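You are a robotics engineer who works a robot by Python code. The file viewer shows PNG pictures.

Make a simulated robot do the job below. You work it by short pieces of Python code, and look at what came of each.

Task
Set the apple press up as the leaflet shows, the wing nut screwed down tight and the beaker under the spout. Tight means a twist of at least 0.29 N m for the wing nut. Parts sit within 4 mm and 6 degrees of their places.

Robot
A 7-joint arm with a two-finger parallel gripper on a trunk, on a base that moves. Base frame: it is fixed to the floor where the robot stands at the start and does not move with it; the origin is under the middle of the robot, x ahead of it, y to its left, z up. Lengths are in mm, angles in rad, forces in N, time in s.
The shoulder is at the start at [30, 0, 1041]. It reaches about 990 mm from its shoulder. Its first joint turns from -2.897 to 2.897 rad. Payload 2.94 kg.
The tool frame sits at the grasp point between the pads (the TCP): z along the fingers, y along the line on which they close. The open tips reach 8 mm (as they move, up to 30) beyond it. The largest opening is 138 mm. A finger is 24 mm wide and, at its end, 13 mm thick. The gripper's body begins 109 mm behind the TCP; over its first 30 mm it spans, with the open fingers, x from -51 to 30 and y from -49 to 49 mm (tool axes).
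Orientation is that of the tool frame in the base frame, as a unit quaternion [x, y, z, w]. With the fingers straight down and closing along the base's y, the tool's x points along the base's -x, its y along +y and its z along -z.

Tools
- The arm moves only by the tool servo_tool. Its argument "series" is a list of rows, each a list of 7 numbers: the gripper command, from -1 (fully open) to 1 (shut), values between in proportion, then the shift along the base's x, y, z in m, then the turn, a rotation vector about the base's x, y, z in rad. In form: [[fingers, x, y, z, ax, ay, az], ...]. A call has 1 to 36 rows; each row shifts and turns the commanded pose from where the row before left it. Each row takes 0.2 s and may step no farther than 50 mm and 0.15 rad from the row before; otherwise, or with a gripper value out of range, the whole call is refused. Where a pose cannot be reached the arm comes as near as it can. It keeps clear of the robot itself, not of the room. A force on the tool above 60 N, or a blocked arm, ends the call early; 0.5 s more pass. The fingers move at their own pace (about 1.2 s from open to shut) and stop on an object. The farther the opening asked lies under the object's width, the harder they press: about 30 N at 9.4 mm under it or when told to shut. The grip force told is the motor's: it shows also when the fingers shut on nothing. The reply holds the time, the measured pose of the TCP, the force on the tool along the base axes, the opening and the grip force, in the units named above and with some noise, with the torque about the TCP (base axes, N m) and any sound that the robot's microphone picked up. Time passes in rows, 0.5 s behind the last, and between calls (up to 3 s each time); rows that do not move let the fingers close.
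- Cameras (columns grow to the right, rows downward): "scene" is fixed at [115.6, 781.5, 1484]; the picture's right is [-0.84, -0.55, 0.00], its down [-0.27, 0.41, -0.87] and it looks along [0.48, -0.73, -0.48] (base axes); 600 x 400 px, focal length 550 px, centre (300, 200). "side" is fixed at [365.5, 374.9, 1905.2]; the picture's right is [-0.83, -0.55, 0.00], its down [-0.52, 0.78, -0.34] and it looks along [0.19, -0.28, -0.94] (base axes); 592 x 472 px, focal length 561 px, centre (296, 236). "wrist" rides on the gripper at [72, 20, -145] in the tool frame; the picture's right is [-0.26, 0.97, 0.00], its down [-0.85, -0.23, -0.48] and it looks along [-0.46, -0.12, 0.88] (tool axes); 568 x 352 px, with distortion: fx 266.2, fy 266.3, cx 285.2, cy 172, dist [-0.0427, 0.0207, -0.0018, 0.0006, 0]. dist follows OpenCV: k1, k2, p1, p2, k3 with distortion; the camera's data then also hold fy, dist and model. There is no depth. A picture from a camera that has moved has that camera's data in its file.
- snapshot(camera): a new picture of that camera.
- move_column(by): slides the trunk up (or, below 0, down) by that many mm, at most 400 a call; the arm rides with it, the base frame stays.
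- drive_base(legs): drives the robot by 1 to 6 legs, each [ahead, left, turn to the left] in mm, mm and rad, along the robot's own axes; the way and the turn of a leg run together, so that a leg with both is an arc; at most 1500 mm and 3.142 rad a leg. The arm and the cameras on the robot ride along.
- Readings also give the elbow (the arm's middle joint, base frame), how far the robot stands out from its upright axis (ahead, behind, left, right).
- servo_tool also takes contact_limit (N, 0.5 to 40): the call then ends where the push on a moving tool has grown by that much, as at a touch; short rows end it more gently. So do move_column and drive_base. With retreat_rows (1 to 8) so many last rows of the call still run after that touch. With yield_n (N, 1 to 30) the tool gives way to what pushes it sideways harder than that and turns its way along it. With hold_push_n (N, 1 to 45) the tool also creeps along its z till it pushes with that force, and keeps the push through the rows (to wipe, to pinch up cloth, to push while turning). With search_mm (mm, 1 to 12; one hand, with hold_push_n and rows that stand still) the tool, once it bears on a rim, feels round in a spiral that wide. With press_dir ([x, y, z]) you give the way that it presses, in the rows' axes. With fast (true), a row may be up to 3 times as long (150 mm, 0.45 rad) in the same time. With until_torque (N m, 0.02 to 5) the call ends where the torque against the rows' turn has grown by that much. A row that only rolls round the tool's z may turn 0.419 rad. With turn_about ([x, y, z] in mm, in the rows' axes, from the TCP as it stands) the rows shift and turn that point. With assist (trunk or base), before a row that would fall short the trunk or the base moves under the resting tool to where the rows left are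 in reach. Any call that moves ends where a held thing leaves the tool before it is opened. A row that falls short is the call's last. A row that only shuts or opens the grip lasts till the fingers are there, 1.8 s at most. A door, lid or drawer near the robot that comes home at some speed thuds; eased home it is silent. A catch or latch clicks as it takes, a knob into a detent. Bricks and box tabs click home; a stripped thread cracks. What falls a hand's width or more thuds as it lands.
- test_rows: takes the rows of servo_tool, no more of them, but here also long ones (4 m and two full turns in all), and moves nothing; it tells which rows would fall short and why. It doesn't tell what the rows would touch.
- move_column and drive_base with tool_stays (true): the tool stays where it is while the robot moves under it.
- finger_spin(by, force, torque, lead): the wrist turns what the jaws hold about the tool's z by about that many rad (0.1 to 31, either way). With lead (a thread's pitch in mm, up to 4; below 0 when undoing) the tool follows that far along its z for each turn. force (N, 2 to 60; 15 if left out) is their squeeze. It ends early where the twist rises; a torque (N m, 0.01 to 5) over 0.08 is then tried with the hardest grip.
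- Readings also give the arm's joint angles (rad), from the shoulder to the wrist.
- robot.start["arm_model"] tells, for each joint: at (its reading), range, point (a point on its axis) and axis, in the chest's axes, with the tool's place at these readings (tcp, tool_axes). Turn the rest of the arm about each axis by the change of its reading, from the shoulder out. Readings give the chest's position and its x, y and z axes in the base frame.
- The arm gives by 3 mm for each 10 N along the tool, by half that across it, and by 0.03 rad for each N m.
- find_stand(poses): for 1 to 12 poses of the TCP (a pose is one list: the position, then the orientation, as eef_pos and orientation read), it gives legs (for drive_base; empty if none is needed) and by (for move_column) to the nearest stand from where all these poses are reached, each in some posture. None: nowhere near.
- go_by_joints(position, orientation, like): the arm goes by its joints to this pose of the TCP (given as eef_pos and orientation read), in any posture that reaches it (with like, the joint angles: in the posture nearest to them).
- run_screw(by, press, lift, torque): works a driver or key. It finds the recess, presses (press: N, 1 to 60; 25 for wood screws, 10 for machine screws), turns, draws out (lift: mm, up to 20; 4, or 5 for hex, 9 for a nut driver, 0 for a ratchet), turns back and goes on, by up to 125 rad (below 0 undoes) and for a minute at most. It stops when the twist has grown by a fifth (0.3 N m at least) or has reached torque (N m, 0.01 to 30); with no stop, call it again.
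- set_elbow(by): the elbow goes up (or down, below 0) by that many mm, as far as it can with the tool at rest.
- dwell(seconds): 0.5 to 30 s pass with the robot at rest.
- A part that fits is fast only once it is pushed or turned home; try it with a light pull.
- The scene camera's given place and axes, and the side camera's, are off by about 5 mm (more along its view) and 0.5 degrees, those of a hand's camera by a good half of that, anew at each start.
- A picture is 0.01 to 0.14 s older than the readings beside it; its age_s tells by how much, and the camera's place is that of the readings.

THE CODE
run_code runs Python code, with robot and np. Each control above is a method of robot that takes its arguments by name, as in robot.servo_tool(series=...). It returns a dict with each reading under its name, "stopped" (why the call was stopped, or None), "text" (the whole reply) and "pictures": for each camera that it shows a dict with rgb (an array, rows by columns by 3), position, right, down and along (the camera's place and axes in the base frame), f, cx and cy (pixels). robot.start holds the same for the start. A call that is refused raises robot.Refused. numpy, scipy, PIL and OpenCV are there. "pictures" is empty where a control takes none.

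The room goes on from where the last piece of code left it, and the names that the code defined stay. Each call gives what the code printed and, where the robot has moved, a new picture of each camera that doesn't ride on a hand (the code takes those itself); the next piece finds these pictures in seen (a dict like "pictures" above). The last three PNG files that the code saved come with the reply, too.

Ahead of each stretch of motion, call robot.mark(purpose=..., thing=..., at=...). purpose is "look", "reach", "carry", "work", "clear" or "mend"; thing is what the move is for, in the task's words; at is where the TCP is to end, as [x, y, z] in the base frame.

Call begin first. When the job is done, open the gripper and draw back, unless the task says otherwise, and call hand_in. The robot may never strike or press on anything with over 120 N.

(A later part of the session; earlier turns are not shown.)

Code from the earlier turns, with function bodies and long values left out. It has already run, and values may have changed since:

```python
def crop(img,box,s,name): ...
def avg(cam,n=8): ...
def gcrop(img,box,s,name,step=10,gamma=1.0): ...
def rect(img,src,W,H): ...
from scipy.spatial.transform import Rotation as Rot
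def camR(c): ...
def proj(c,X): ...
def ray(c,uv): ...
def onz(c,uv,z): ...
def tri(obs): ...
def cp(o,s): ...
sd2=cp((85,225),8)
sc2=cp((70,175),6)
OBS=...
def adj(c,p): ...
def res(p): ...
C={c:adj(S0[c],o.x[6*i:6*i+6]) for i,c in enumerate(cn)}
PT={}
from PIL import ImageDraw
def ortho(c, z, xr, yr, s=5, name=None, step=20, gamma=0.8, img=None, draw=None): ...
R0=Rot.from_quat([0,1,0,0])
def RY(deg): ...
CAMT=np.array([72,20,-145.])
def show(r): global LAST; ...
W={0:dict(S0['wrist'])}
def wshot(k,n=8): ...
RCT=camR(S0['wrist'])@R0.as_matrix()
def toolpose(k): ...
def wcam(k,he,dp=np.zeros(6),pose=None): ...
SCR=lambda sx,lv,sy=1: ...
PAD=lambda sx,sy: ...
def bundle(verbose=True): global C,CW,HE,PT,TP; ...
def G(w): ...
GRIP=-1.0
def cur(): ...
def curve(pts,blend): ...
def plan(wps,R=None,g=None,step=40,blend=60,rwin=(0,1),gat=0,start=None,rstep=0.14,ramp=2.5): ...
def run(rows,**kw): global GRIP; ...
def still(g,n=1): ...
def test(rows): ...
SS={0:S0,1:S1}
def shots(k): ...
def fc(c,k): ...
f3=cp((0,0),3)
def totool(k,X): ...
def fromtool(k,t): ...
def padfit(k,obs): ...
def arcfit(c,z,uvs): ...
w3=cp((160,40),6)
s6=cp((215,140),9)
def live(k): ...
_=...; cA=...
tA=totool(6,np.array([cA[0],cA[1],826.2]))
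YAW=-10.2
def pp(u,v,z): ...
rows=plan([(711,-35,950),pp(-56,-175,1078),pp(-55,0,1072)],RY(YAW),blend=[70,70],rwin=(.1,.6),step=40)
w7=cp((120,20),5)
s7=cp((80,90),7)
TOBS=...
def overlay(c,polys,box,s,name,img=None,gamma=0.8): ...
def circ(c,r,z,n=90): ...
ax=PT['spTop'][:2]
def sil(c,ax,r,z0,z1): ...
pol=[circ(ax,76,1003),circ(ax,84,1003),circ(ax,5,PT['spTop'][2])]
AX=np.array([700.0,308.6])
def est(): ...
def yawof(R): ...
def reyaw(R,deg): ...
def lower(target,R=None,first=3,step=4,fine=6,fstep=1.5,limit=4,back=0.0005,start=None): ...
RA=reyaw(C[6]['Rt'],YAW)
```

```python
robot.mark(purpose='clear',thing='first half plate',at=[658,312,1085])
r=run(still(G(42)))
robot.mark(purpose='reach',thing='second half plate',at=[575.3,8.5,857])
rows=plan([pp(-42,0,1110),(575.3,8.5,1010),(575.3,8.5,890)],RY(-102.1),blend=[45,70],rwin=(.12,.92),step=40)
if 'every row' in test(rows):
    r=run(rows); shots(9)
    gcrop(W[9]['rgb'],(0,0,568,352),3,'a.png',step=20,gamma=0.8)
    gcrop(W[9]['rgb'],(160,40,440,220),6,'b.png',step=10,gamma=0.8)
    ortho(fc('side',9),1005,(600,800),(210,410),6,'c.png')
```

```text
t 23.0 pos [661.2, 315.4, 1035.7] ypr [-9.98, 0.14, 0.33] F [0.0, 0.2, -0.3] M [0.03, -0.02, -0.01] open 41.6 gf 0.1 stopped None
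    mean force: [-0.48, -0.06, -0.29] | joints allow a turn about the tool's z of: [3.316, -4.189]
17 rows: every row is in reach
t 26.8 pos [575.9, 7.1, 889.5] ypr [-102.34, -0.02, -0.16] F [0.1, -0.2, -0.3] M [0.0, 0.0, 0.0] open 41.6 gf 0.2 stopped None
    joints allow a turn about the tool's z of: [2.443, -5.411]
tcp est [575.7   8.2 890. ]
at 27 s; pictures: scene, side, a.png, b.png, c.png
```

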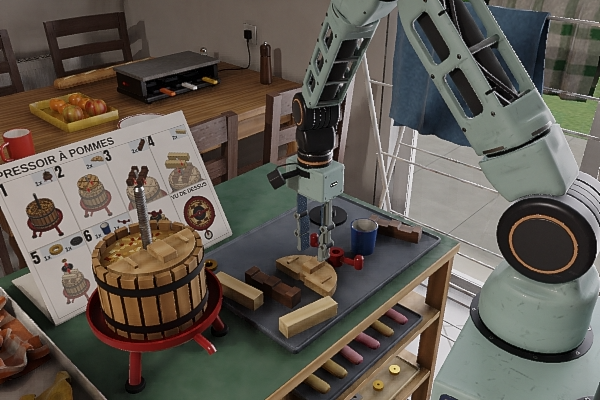

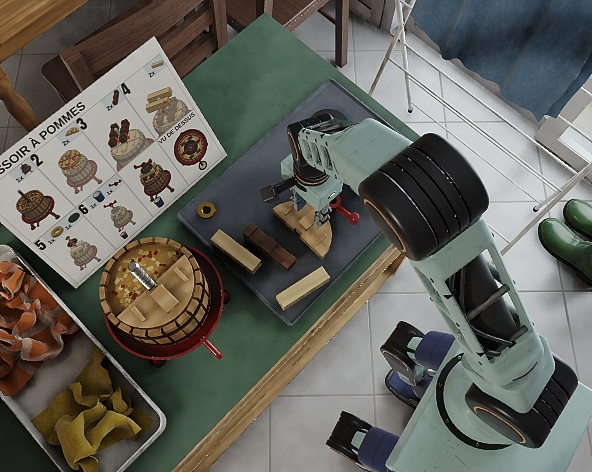

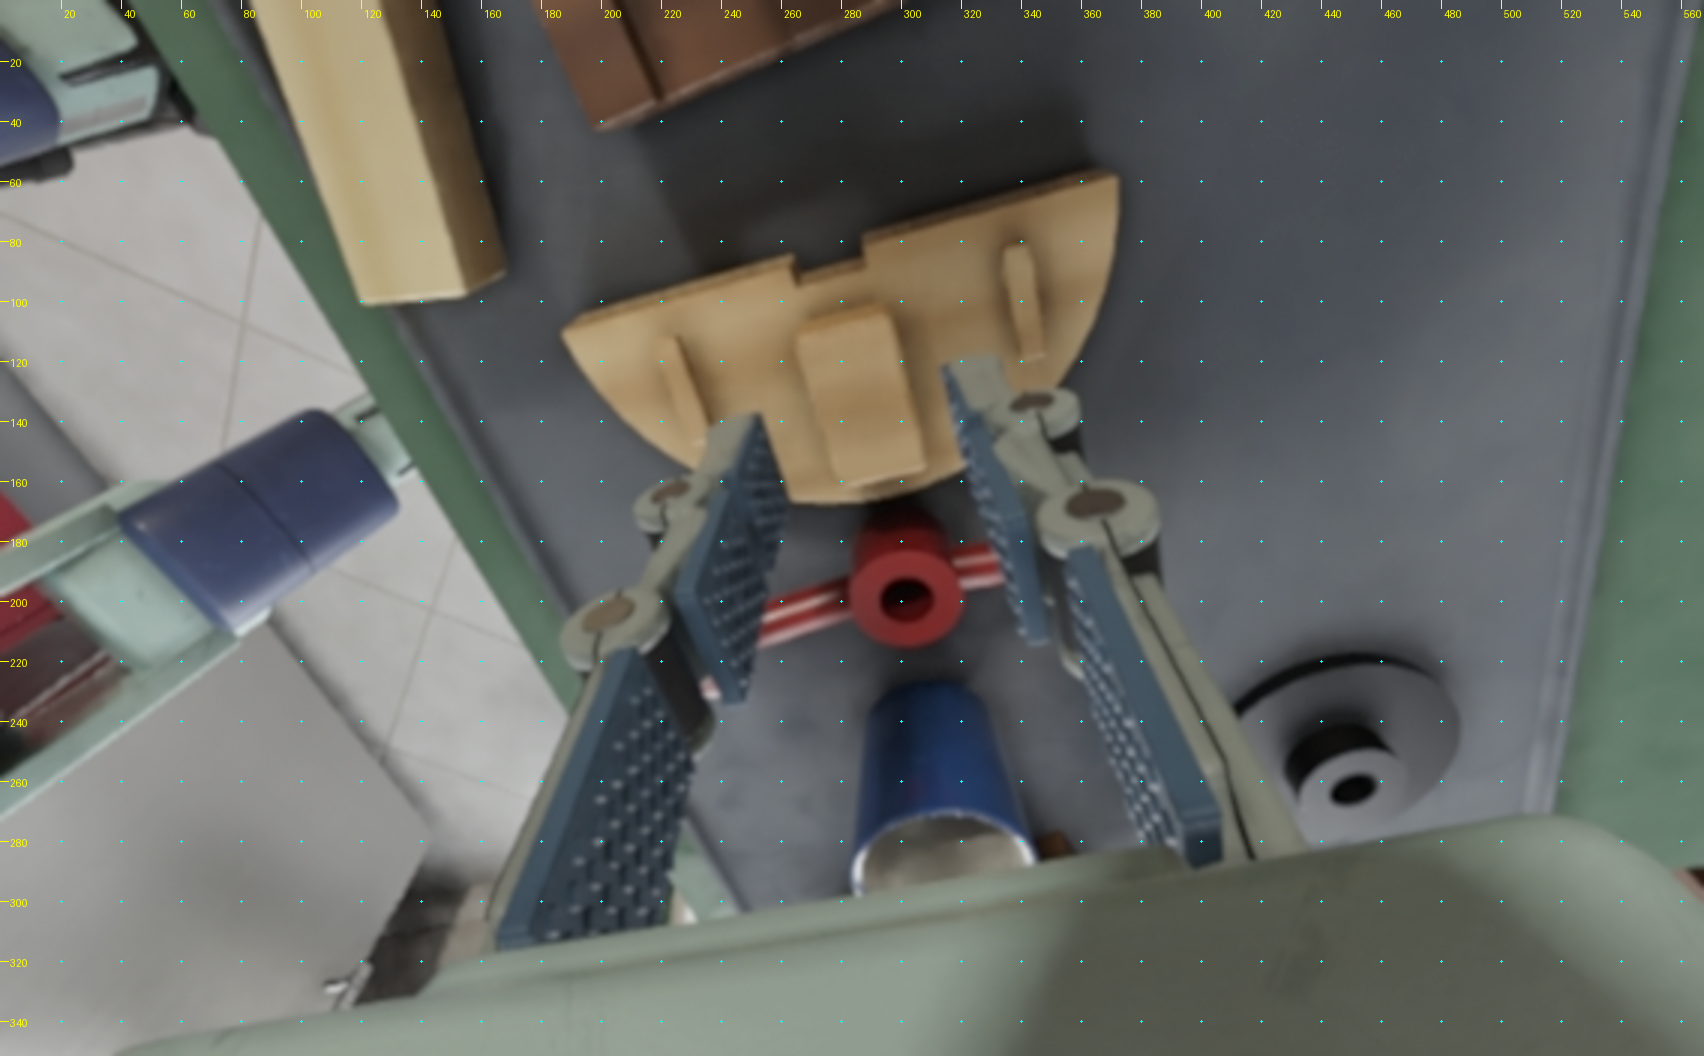

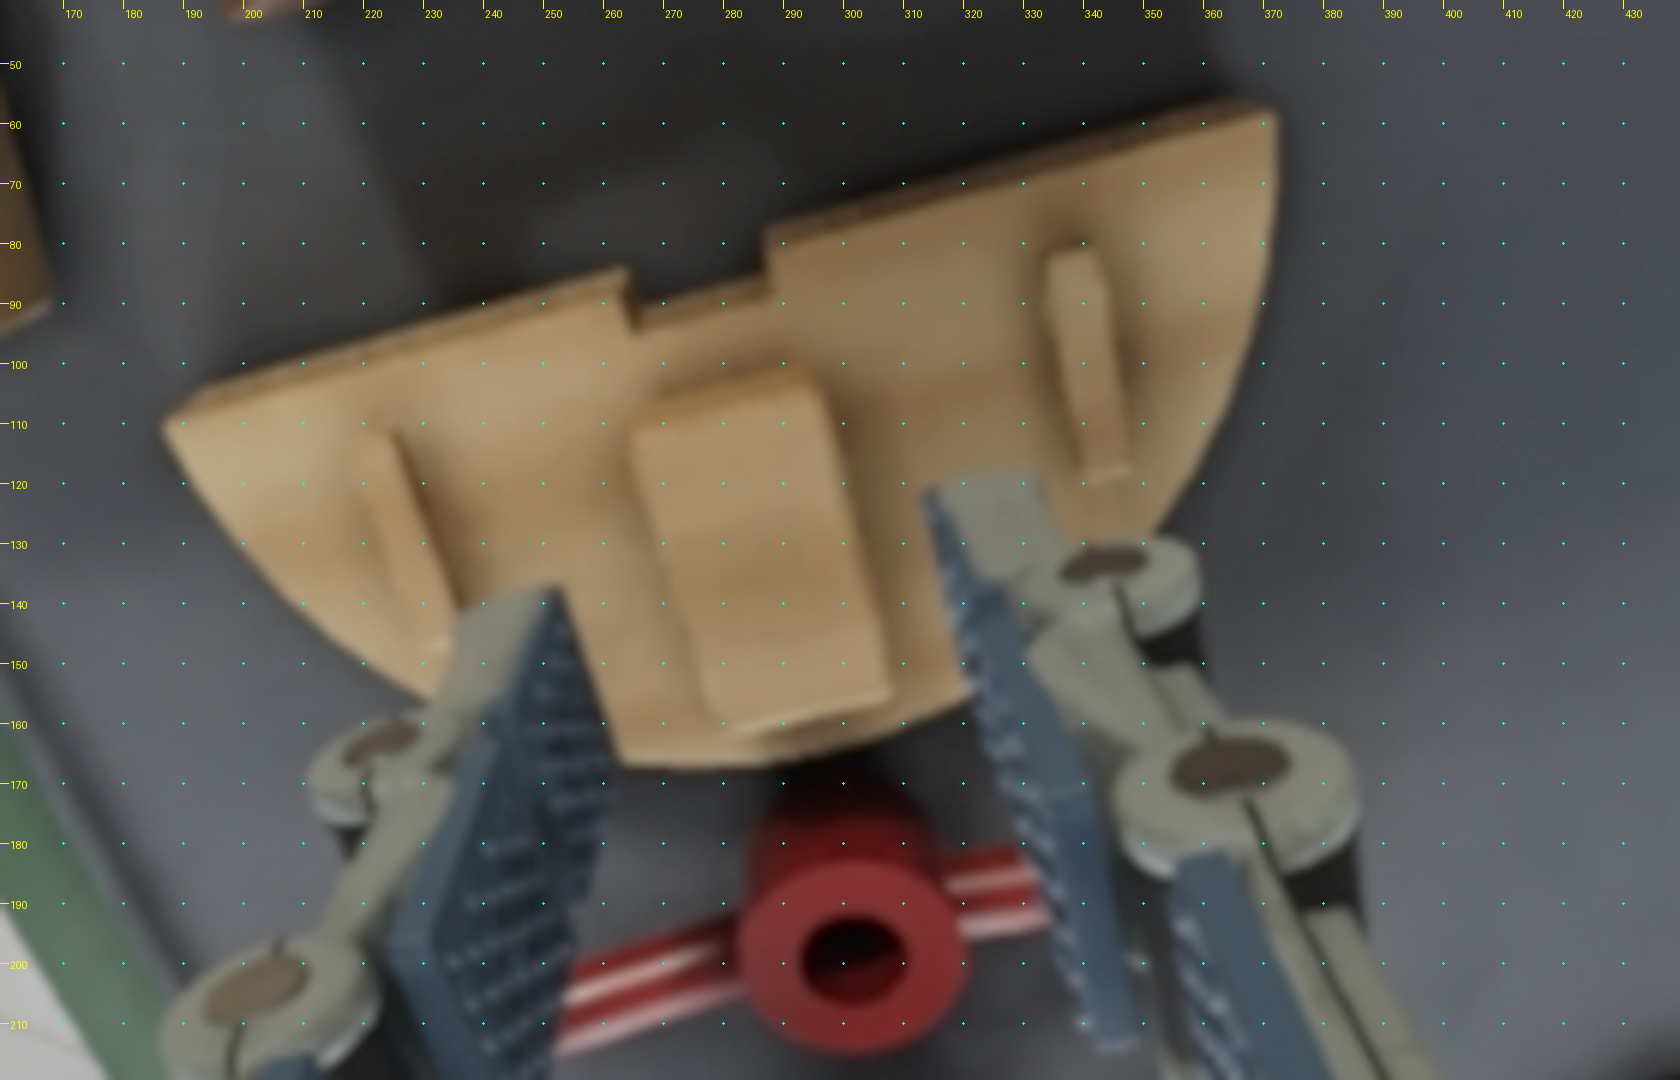

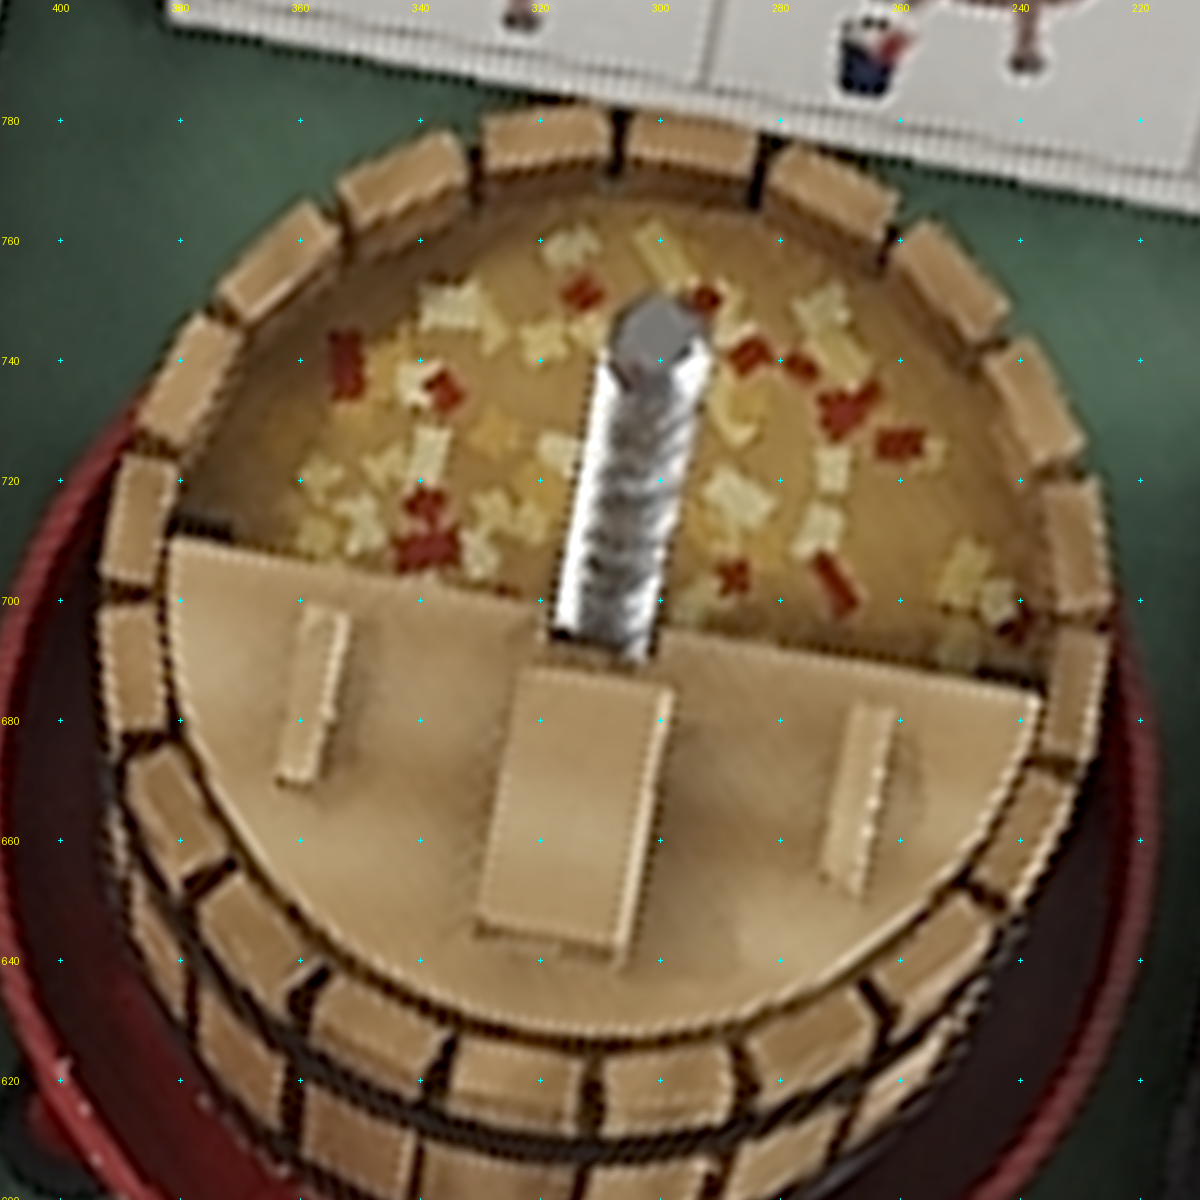

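```python
for k,uv in dict(B2=w3(160,425),B1=w3(1279,114),hB3=w3(630,434),hB4=w3(818,384),hB1=w3(893,697),hB2=w3(720,738),nut=w3(854,960),iron=f3(1353,789),L1b=f3(362,306),L1a=f3(467,296),D1b=f3(595,129)).items(): OBS[k][9]=uv
bundle(['B','hB','nut','iron','L1','D','sp'])
m=(PT['B1']+PT['B2'])/2; d=PT['B1']-PT['B2']; yB=np.degrees(np.arctan2(d[1],d[0]))-90
a=onz(C[9],OBS['B1'][9],826.2); b=onz(C[9],OBS['B2'][9],826.2); print(m,yB,a,b,(a+b)/2)
hB=m[:2]+35*np.array([np.cos(np.radians(yB)),np.sin(np.radians(yB))]); print(hB,np.mean([PT['hB%d'%i] for i in (1,2,3,4)],0))
assert np.linalg.norm(hB-(575.3,8.5))<3
r=run(plan([(*hB,857.3)],RY(yB),step=15,start=(C[9]['tcp'],C[9]['Rt'])))
if abs(r['eef_pos'][2]-857.3)<1.6 and abs(r['force'][2])<4:
    r=run(still(G(30))+still(G(20)))
shots(10)
gcrop(W[10]['rgb'],(160,40,440,220),6,'b.png',step=10,gamma=0.8)
```

```text
scene [-1.6  7.   0.9] [-0.07, 0.15, -0.81] [1.5 1.4 1.8]
side [-0.1  0.6 -1.4] [-0.15, -0.09, -0.06] [1.1 1.5 1.7]
wrist [-1.9 -1.8  1.2] [0.22, -0.04, -0.14] [0.4 0.3 1.3]
tool [ 21.   48.  123.3 165.4  11.9  69.4   7.4]
{0: [0.1, -0.3, -0.2], 1: [0.5, 0.3, -0.4], 2: [-0.2, -0.8, -0.1], 3: [0.0, -0.1, 0.2], 6: [0.2, 0.0, 0.2], 7: [-0.6, 0.5, 0.1], 9: [-0.1, 0.1, 0.1]}
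iron [ 665.3 -208.5  829.1] [0.5 0.8 1.6] [ 0.1  0.3  0.   0.2  0.1  0.2 -0.1  0.   0.   0.1 -0.   0.1]
nut [558.6 -54.4 835.7] [0.4 0.6 1.5] [ 0.   0.   0.2  0.1  0.2  0.1 -0.   0.1  0.   0. ]
B1 [655.1  27.4 826.7] [0.5 0.6 1.7] [-0.1  0.2 -0.3 -0.6 -0.3 -0.1 -0.8 -0.5 -0.2  0.2 -0.  -0.3]
B2 [511.   58.6 825.8] [0.5 0.5 1.5] [ 0.5 -0.3 -0.   0.2  0.  -0.1 -0.3  0.7 -0.2 -0.2]
L1a [500.4  77.3 835.3] [0.5 0.5 1.5] [ 0.3 -0.1 -0.3 -0.3  0.1 -0.9  0.2 -0.1]
L1b [474.9  88.1 835.2] [0.5 0.5 1.5] [ 0.3  0.1  0.3 -0.1 -0.3  0.3 -0.1 -0.2]
L1c [518.2 189.7 834.7] [0.5 0.6 1.7] [ 0.1  0.1 -0.3  0.9  0.   0.4  0.1  0.4 -0.7 -0.2]
L1d [544.3 178.7 835.5] [0.5 0.6 1.5] [-0.2 -0.2 -0.5 -0.   0.   0.1 -0.3 -0.4 -0.1 -0.2]
D1a [670.6  79.1 837.5] [1.1 1.2 2.2] [ 0.2 -0.  -0.2 -0. ]
D1b [551.6  92.9 836.8] [0.5 0.5 1.6] [ 0.1 -0.   0.3  0.4  1.   1.  -0.   0.1]
D1c [553.4 120.8 840. ] [0.7 0.6 1.7] [0.1 0.2 0.2 0.  0.1 0.3]
D1d [673.7 105.8 838.9] [1.1 1.1 2.1] [ 0.1 -0.  -0.1 -0. ]
D2a [ 560.2 -230.8  837.5] [0.8 0.9 1.9] [-0.  -0.1 -1.1  0.   0.1  0.1 -0.4 -0.6]
D2b [ 442.3 -241.   837.3] [0.7 0.9 1.9] [-0.2  0.2  0.3 -0.1 -0.2  0.5  0.1 -0.3]
D2c [ 440.5 -211.9  840.2] [0.6 0.9 2. ] [-0.1  0.1 -0.4 -0.4 -0.4 -0.5  0.2  0. ]
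spTop [ 700.6  308.5 1107.2] [1.1 0.7 1.6] [ 0.6 -0.4 -0.1 -0.3  0.2 -0.1]
spBase [700.  308.6 987.2] [1.  0.8 1.8] [-0.  0.  0.  0.]
spout [557.7 335.3 876.3] [0.9 0.9 1.9] [ 0.2 -0.  -0.2 -0. ]
hB1 [582.6 -16.2 839. ] [0.4 0.6 1.7] [ 0.3 -0.3 -0.1 -0.   0.3 -0.5  0.1 -0.1]
hB2 [559.1 -11.  839. ] [0.5 0.7 1.7] [ 0.4 -0.3  0.3  0.1  1.  -0.   0.1 -0. ]
hB3 [568.7  31.3 839.7] [0.4 0.6 1.9] [-0.2 -0.3  0.1  0.8  0.5  0.3 -0.1  0.2]
hB4 [592.1  26.3 840.6] [0.4 0.6 1.9] [-0.5 -0.3 -0.5  0.6  0.4 -0.1 -0.1  0.5]
[ 0.2  0.1 -0.1  0.1  0.1  0.  -0.2  0.  -0.  -0.2  0.1 -0.2  0.   0.1  0.2  0.2 -0.2  0.  -0.1 -0.3  0.1  0.   0.2 -0.   0.1 -0.3 -0.1 -0.1 -0.1 -0.2 -0.6
  0.5  0.  -0.  -0.1  0.   0.1 -0.2 -0.2  0.   0.2  0.1 -0.2  0.2  0.1 -0.1  0.2 -0.1  0.2 -0.   0.1 -0.1 -0.2  0.1  0.1  0.3 -0.1  0.1 -0.1 -0.1 -0.4 -0.3
  0.1  0.1 -0.   0.5  0.  -0.   0.   0.2  0.   0.   0.1  0.   0.1  0. ]
[583.   43.  826.2] -102.2278958446669 [655.1  27.1 826.2] [511.2  58.4 826.2] [583.2  42.7 826.2]
[575.6   8.8] [575.6   7.6 839.6]
t 28.0 pos [576.6, 10.0, 856.7] ypr [-102.34, -0.02, -0.16] F [-0.6, 0.3, 0.3] M [-0.02, 0.03, 0.01] open 41.6 gf 0.0 stopped None
    joints allow a turn about the tool's z of: [2.443, -5.411]
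t 28.9 pos [576.5, 10.2, 856.8] ypr [-102.18, 0.36, 0.29] F [-0.1, -0.1, -0.3] M [0.01, 0.06, 0.02] open 25.3 gf 15.2 stopped None
    mean force: [0.0, -0.11, -0.1] | joints allow a turn about the tool's z of: [2.443, -5.411]
tcp est [575.4   9.6 856.5]
at 29 s; pictures: scene, side, b.png
```

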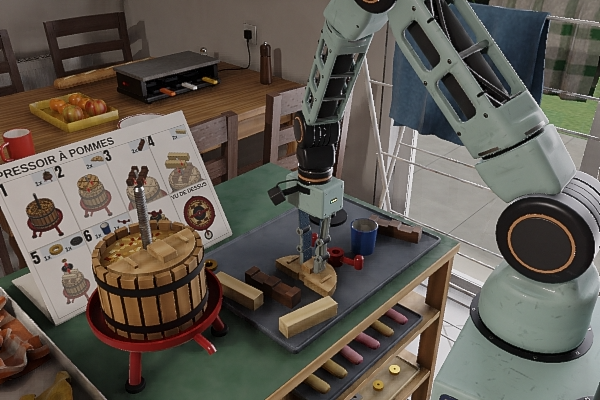

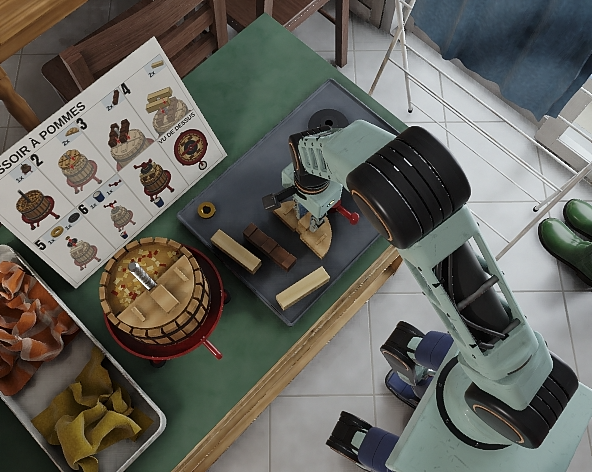

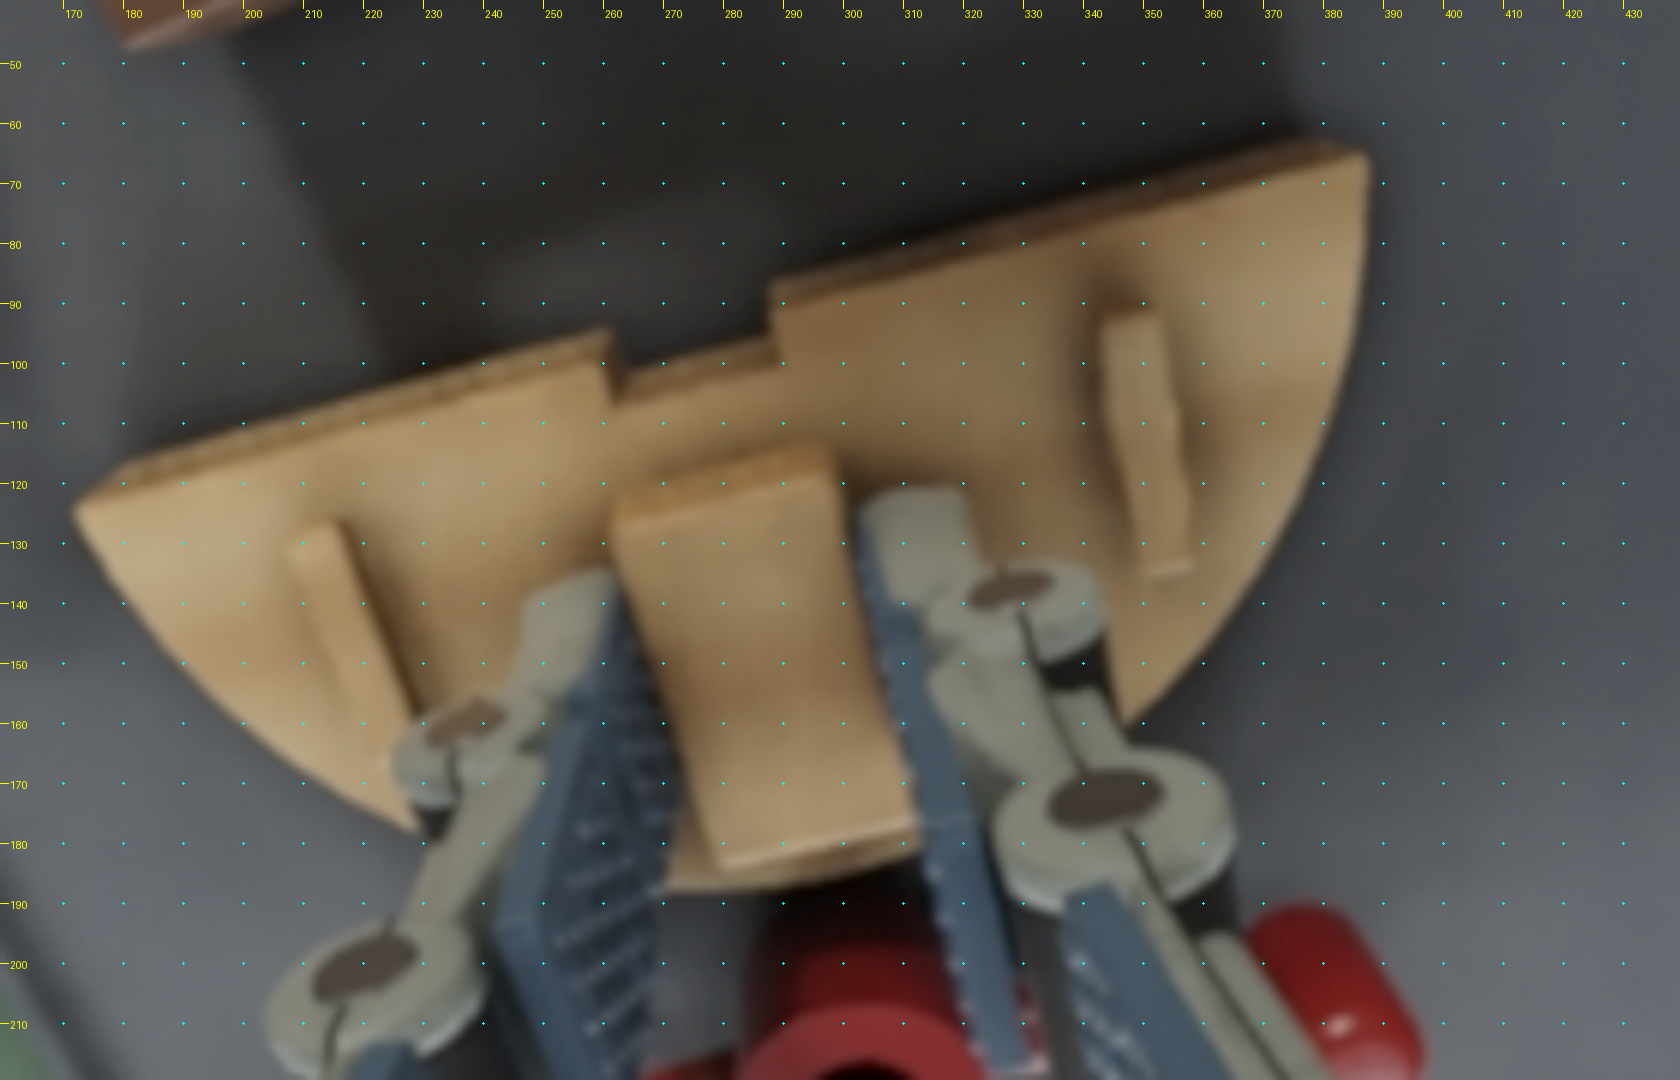

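```python
live(10)
tb=[totool(10,onz(C[10],w3(*u),826.2)) for u in [(70,512),(1371,156),(596,362),(771,313),(612,408),(779,365)]]
for t in tb: print(t)
robot.mark(purpose='carry',thing='second half plate',at=[float(x) for x in pp(38,0,1035.5)])
RB=reyaw(C[10]['Rt'],YAW)
rows=plan([(577,11,960),pp(52,-175,1082),pp(50,0,1064)],RB,blend=[70,70],rwin=(.14,.75),step=40)
if 'every row' in test(rows):
    r=run(rows); shots(11); live(11)
    pol=[circ(AX,75,1001),circ(AX,83,1001),circ(AX,5,1107)]
    overlay(C[11],pol+sil(C[11],AX,8,988,1103),(130,0,450,240),5,'a.png')
    gcrop(SS[11]['scene']['rgb'],(50,80,230,300),6,'b.png',gamma=0.8)
```

```text
[ 34.5 -72.7  30.2]
[34.3 73.8 30.6]
[34.8 -9.5 30.4]
[34.9 10.1 30.4]
[29.5 -9.3 30.4]
[29.3  9.6 30.4]
21 rows: every row is in reach
t 33.6 pos [747.1, 297.9, 1064.0] ypr [-10.21, -0.43, 0.38] F [0.5, 0.0, -0.7] M [-0.01, -0.04, 0.02] open 25.3 gf 14.3 stopped None
    joints allow a turn about the tool's z of: [2.967, -3.84]
tcp est [ 747.1  297.3 1064.4]
at 34 s; pictures: scene, side, a.png, b.png
```

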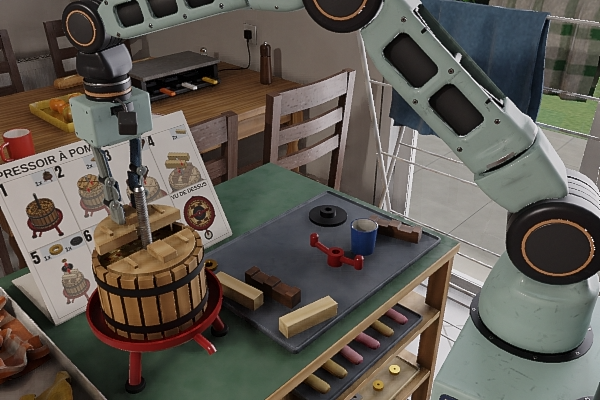

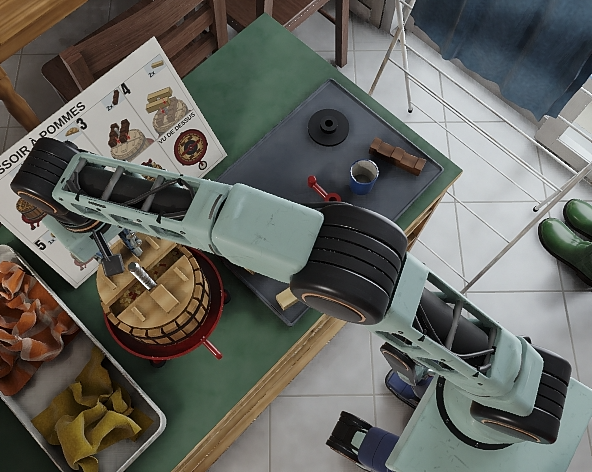

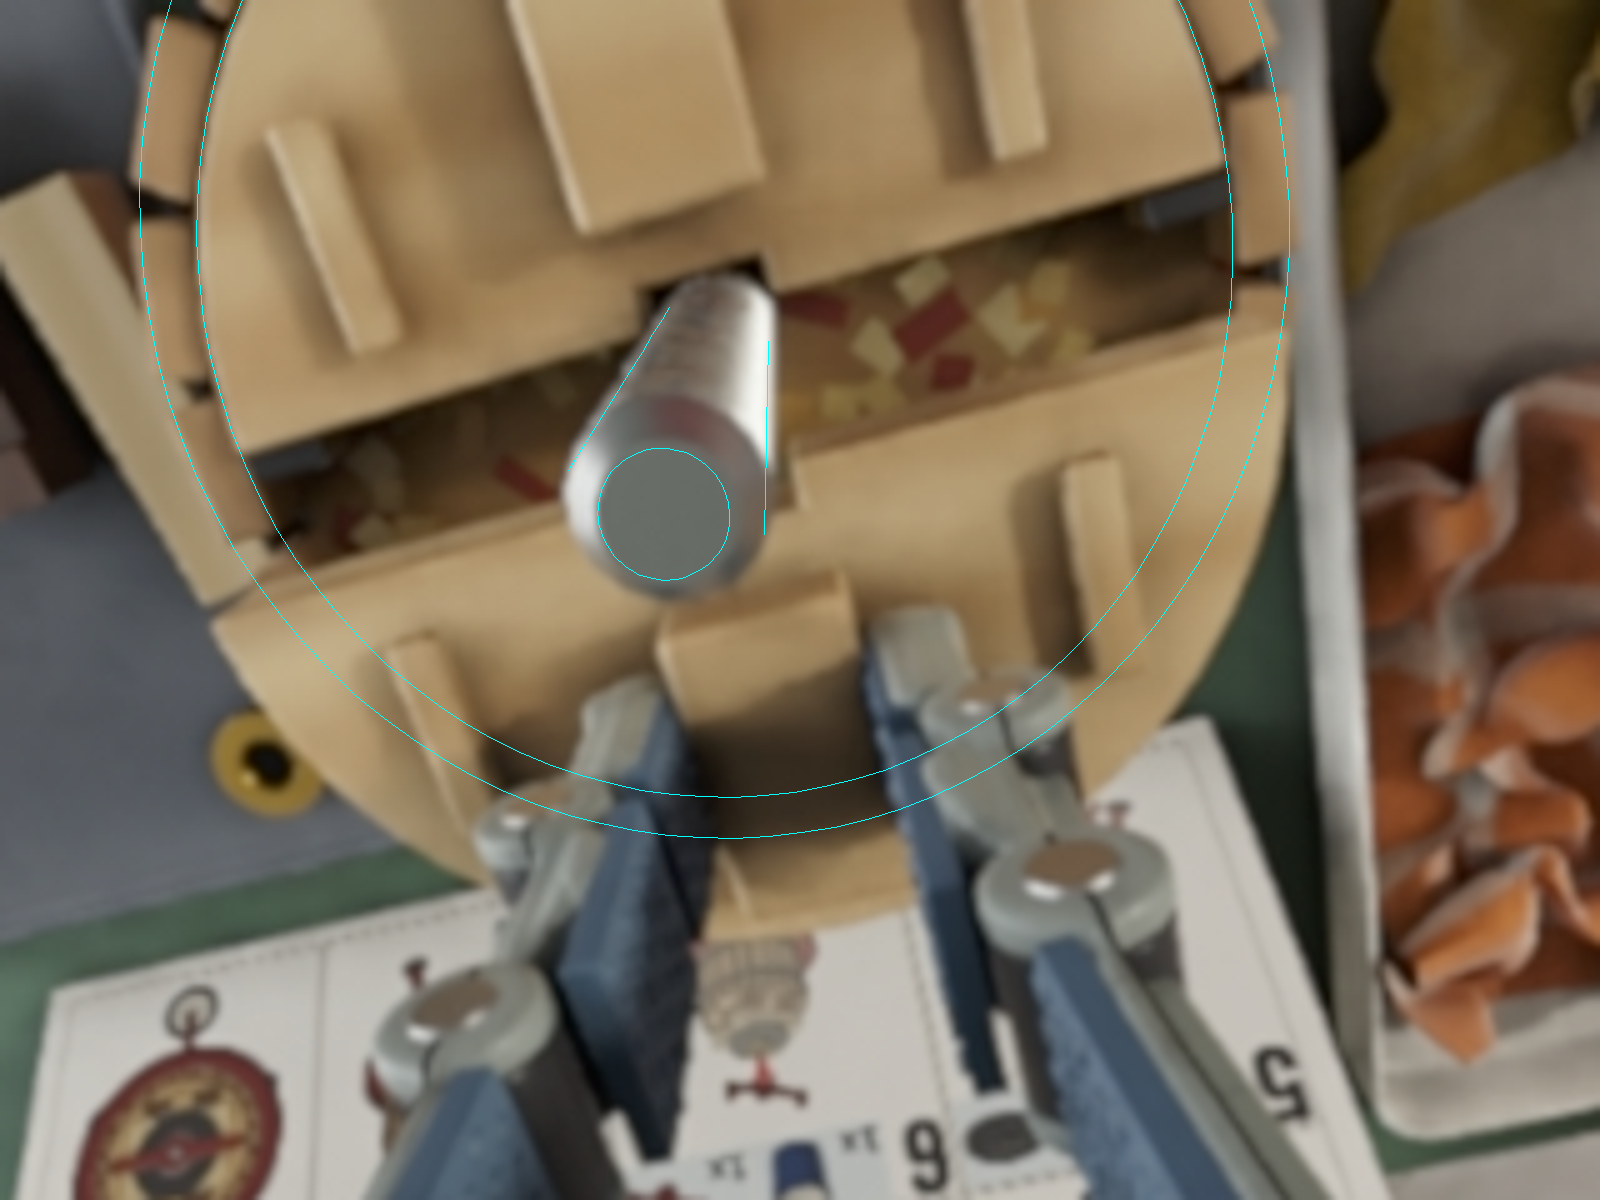

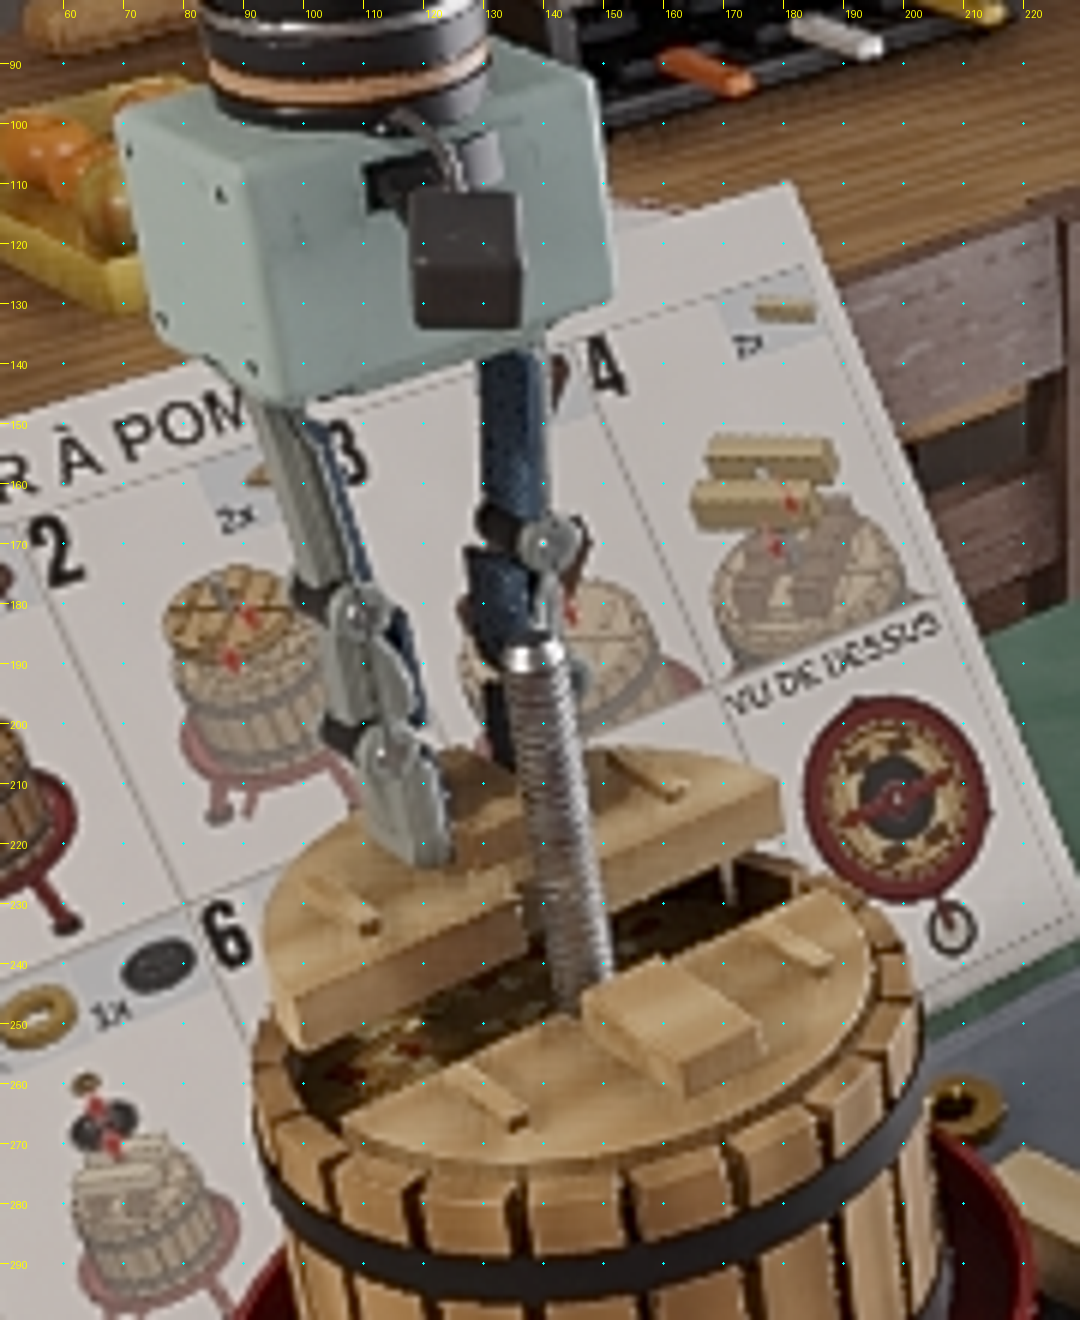

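```python
w11=cp((130,0),5); s11=cp((50,80),6)
OBS['spTop'][11]=w11(667,514); OBS['washer'][11]=w11(267,765); OBS['leafBR'][11]=w11(52,989); OBS['L2a'][11]=w11(207,606)
TOBS+=[(11,'scene',SCR(-1,0),s11(163,319)),(11,'scene',SCR(1,0),s11(253,369)),(11,'scene',SCR(-1,1),s11(129,150)),(11,'scene',SCR(1,1),s11(220,194))]
RB=reyaw(C[10]['Rt'],-10.2)
r=run(plan([pp(37.9,0.1,1056)],RB,step=10,start=toolpose(11)))
print(est()[0],pp(37.9,0.1,1056))
r=lower(pp(37.9,0.1,1031),RB,first=2,step=3)
shots(12); live(12)
gcrop(W[12]['rgb'],(130,0,450,240),5,'a.png',step=10,gamma=0.8)
gcrop(SS[12]['scene']['rgb'],(80,175,230,300),9,'b.png',gamma=0.8)
```

```text
t 34.3 pos [738.4, 302.5, 1055.2] ypr [-10.21, 0.22, -0.13] F [0.5, 0.2, -1.2] M [-0.02, 0.02, 0.01] open 25.3 gf 14.9 stopped None
    joints allow a turn about the tool's z of: [2.967, -3.84]
[ 738.4  302.  1055. ] [ 737.3  302.  1056. ]
t 37.3 pos [737.7, 302.5, 1036.0] ypr [-10.21, 0.36, 0.2] F [0.0, -0.4, 0.7] M [-0.03, 0.0, 0.0] open 25.3 gf 14.7 stopped None
    joints allow a turn about the tool's z of: [2.967, -3.84] | a touch in row 11; it went on from row 12
tcp est [ 737.6  302.8 1036.1]
at 37 s; pictures: scene, side, a.png, b.png
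```

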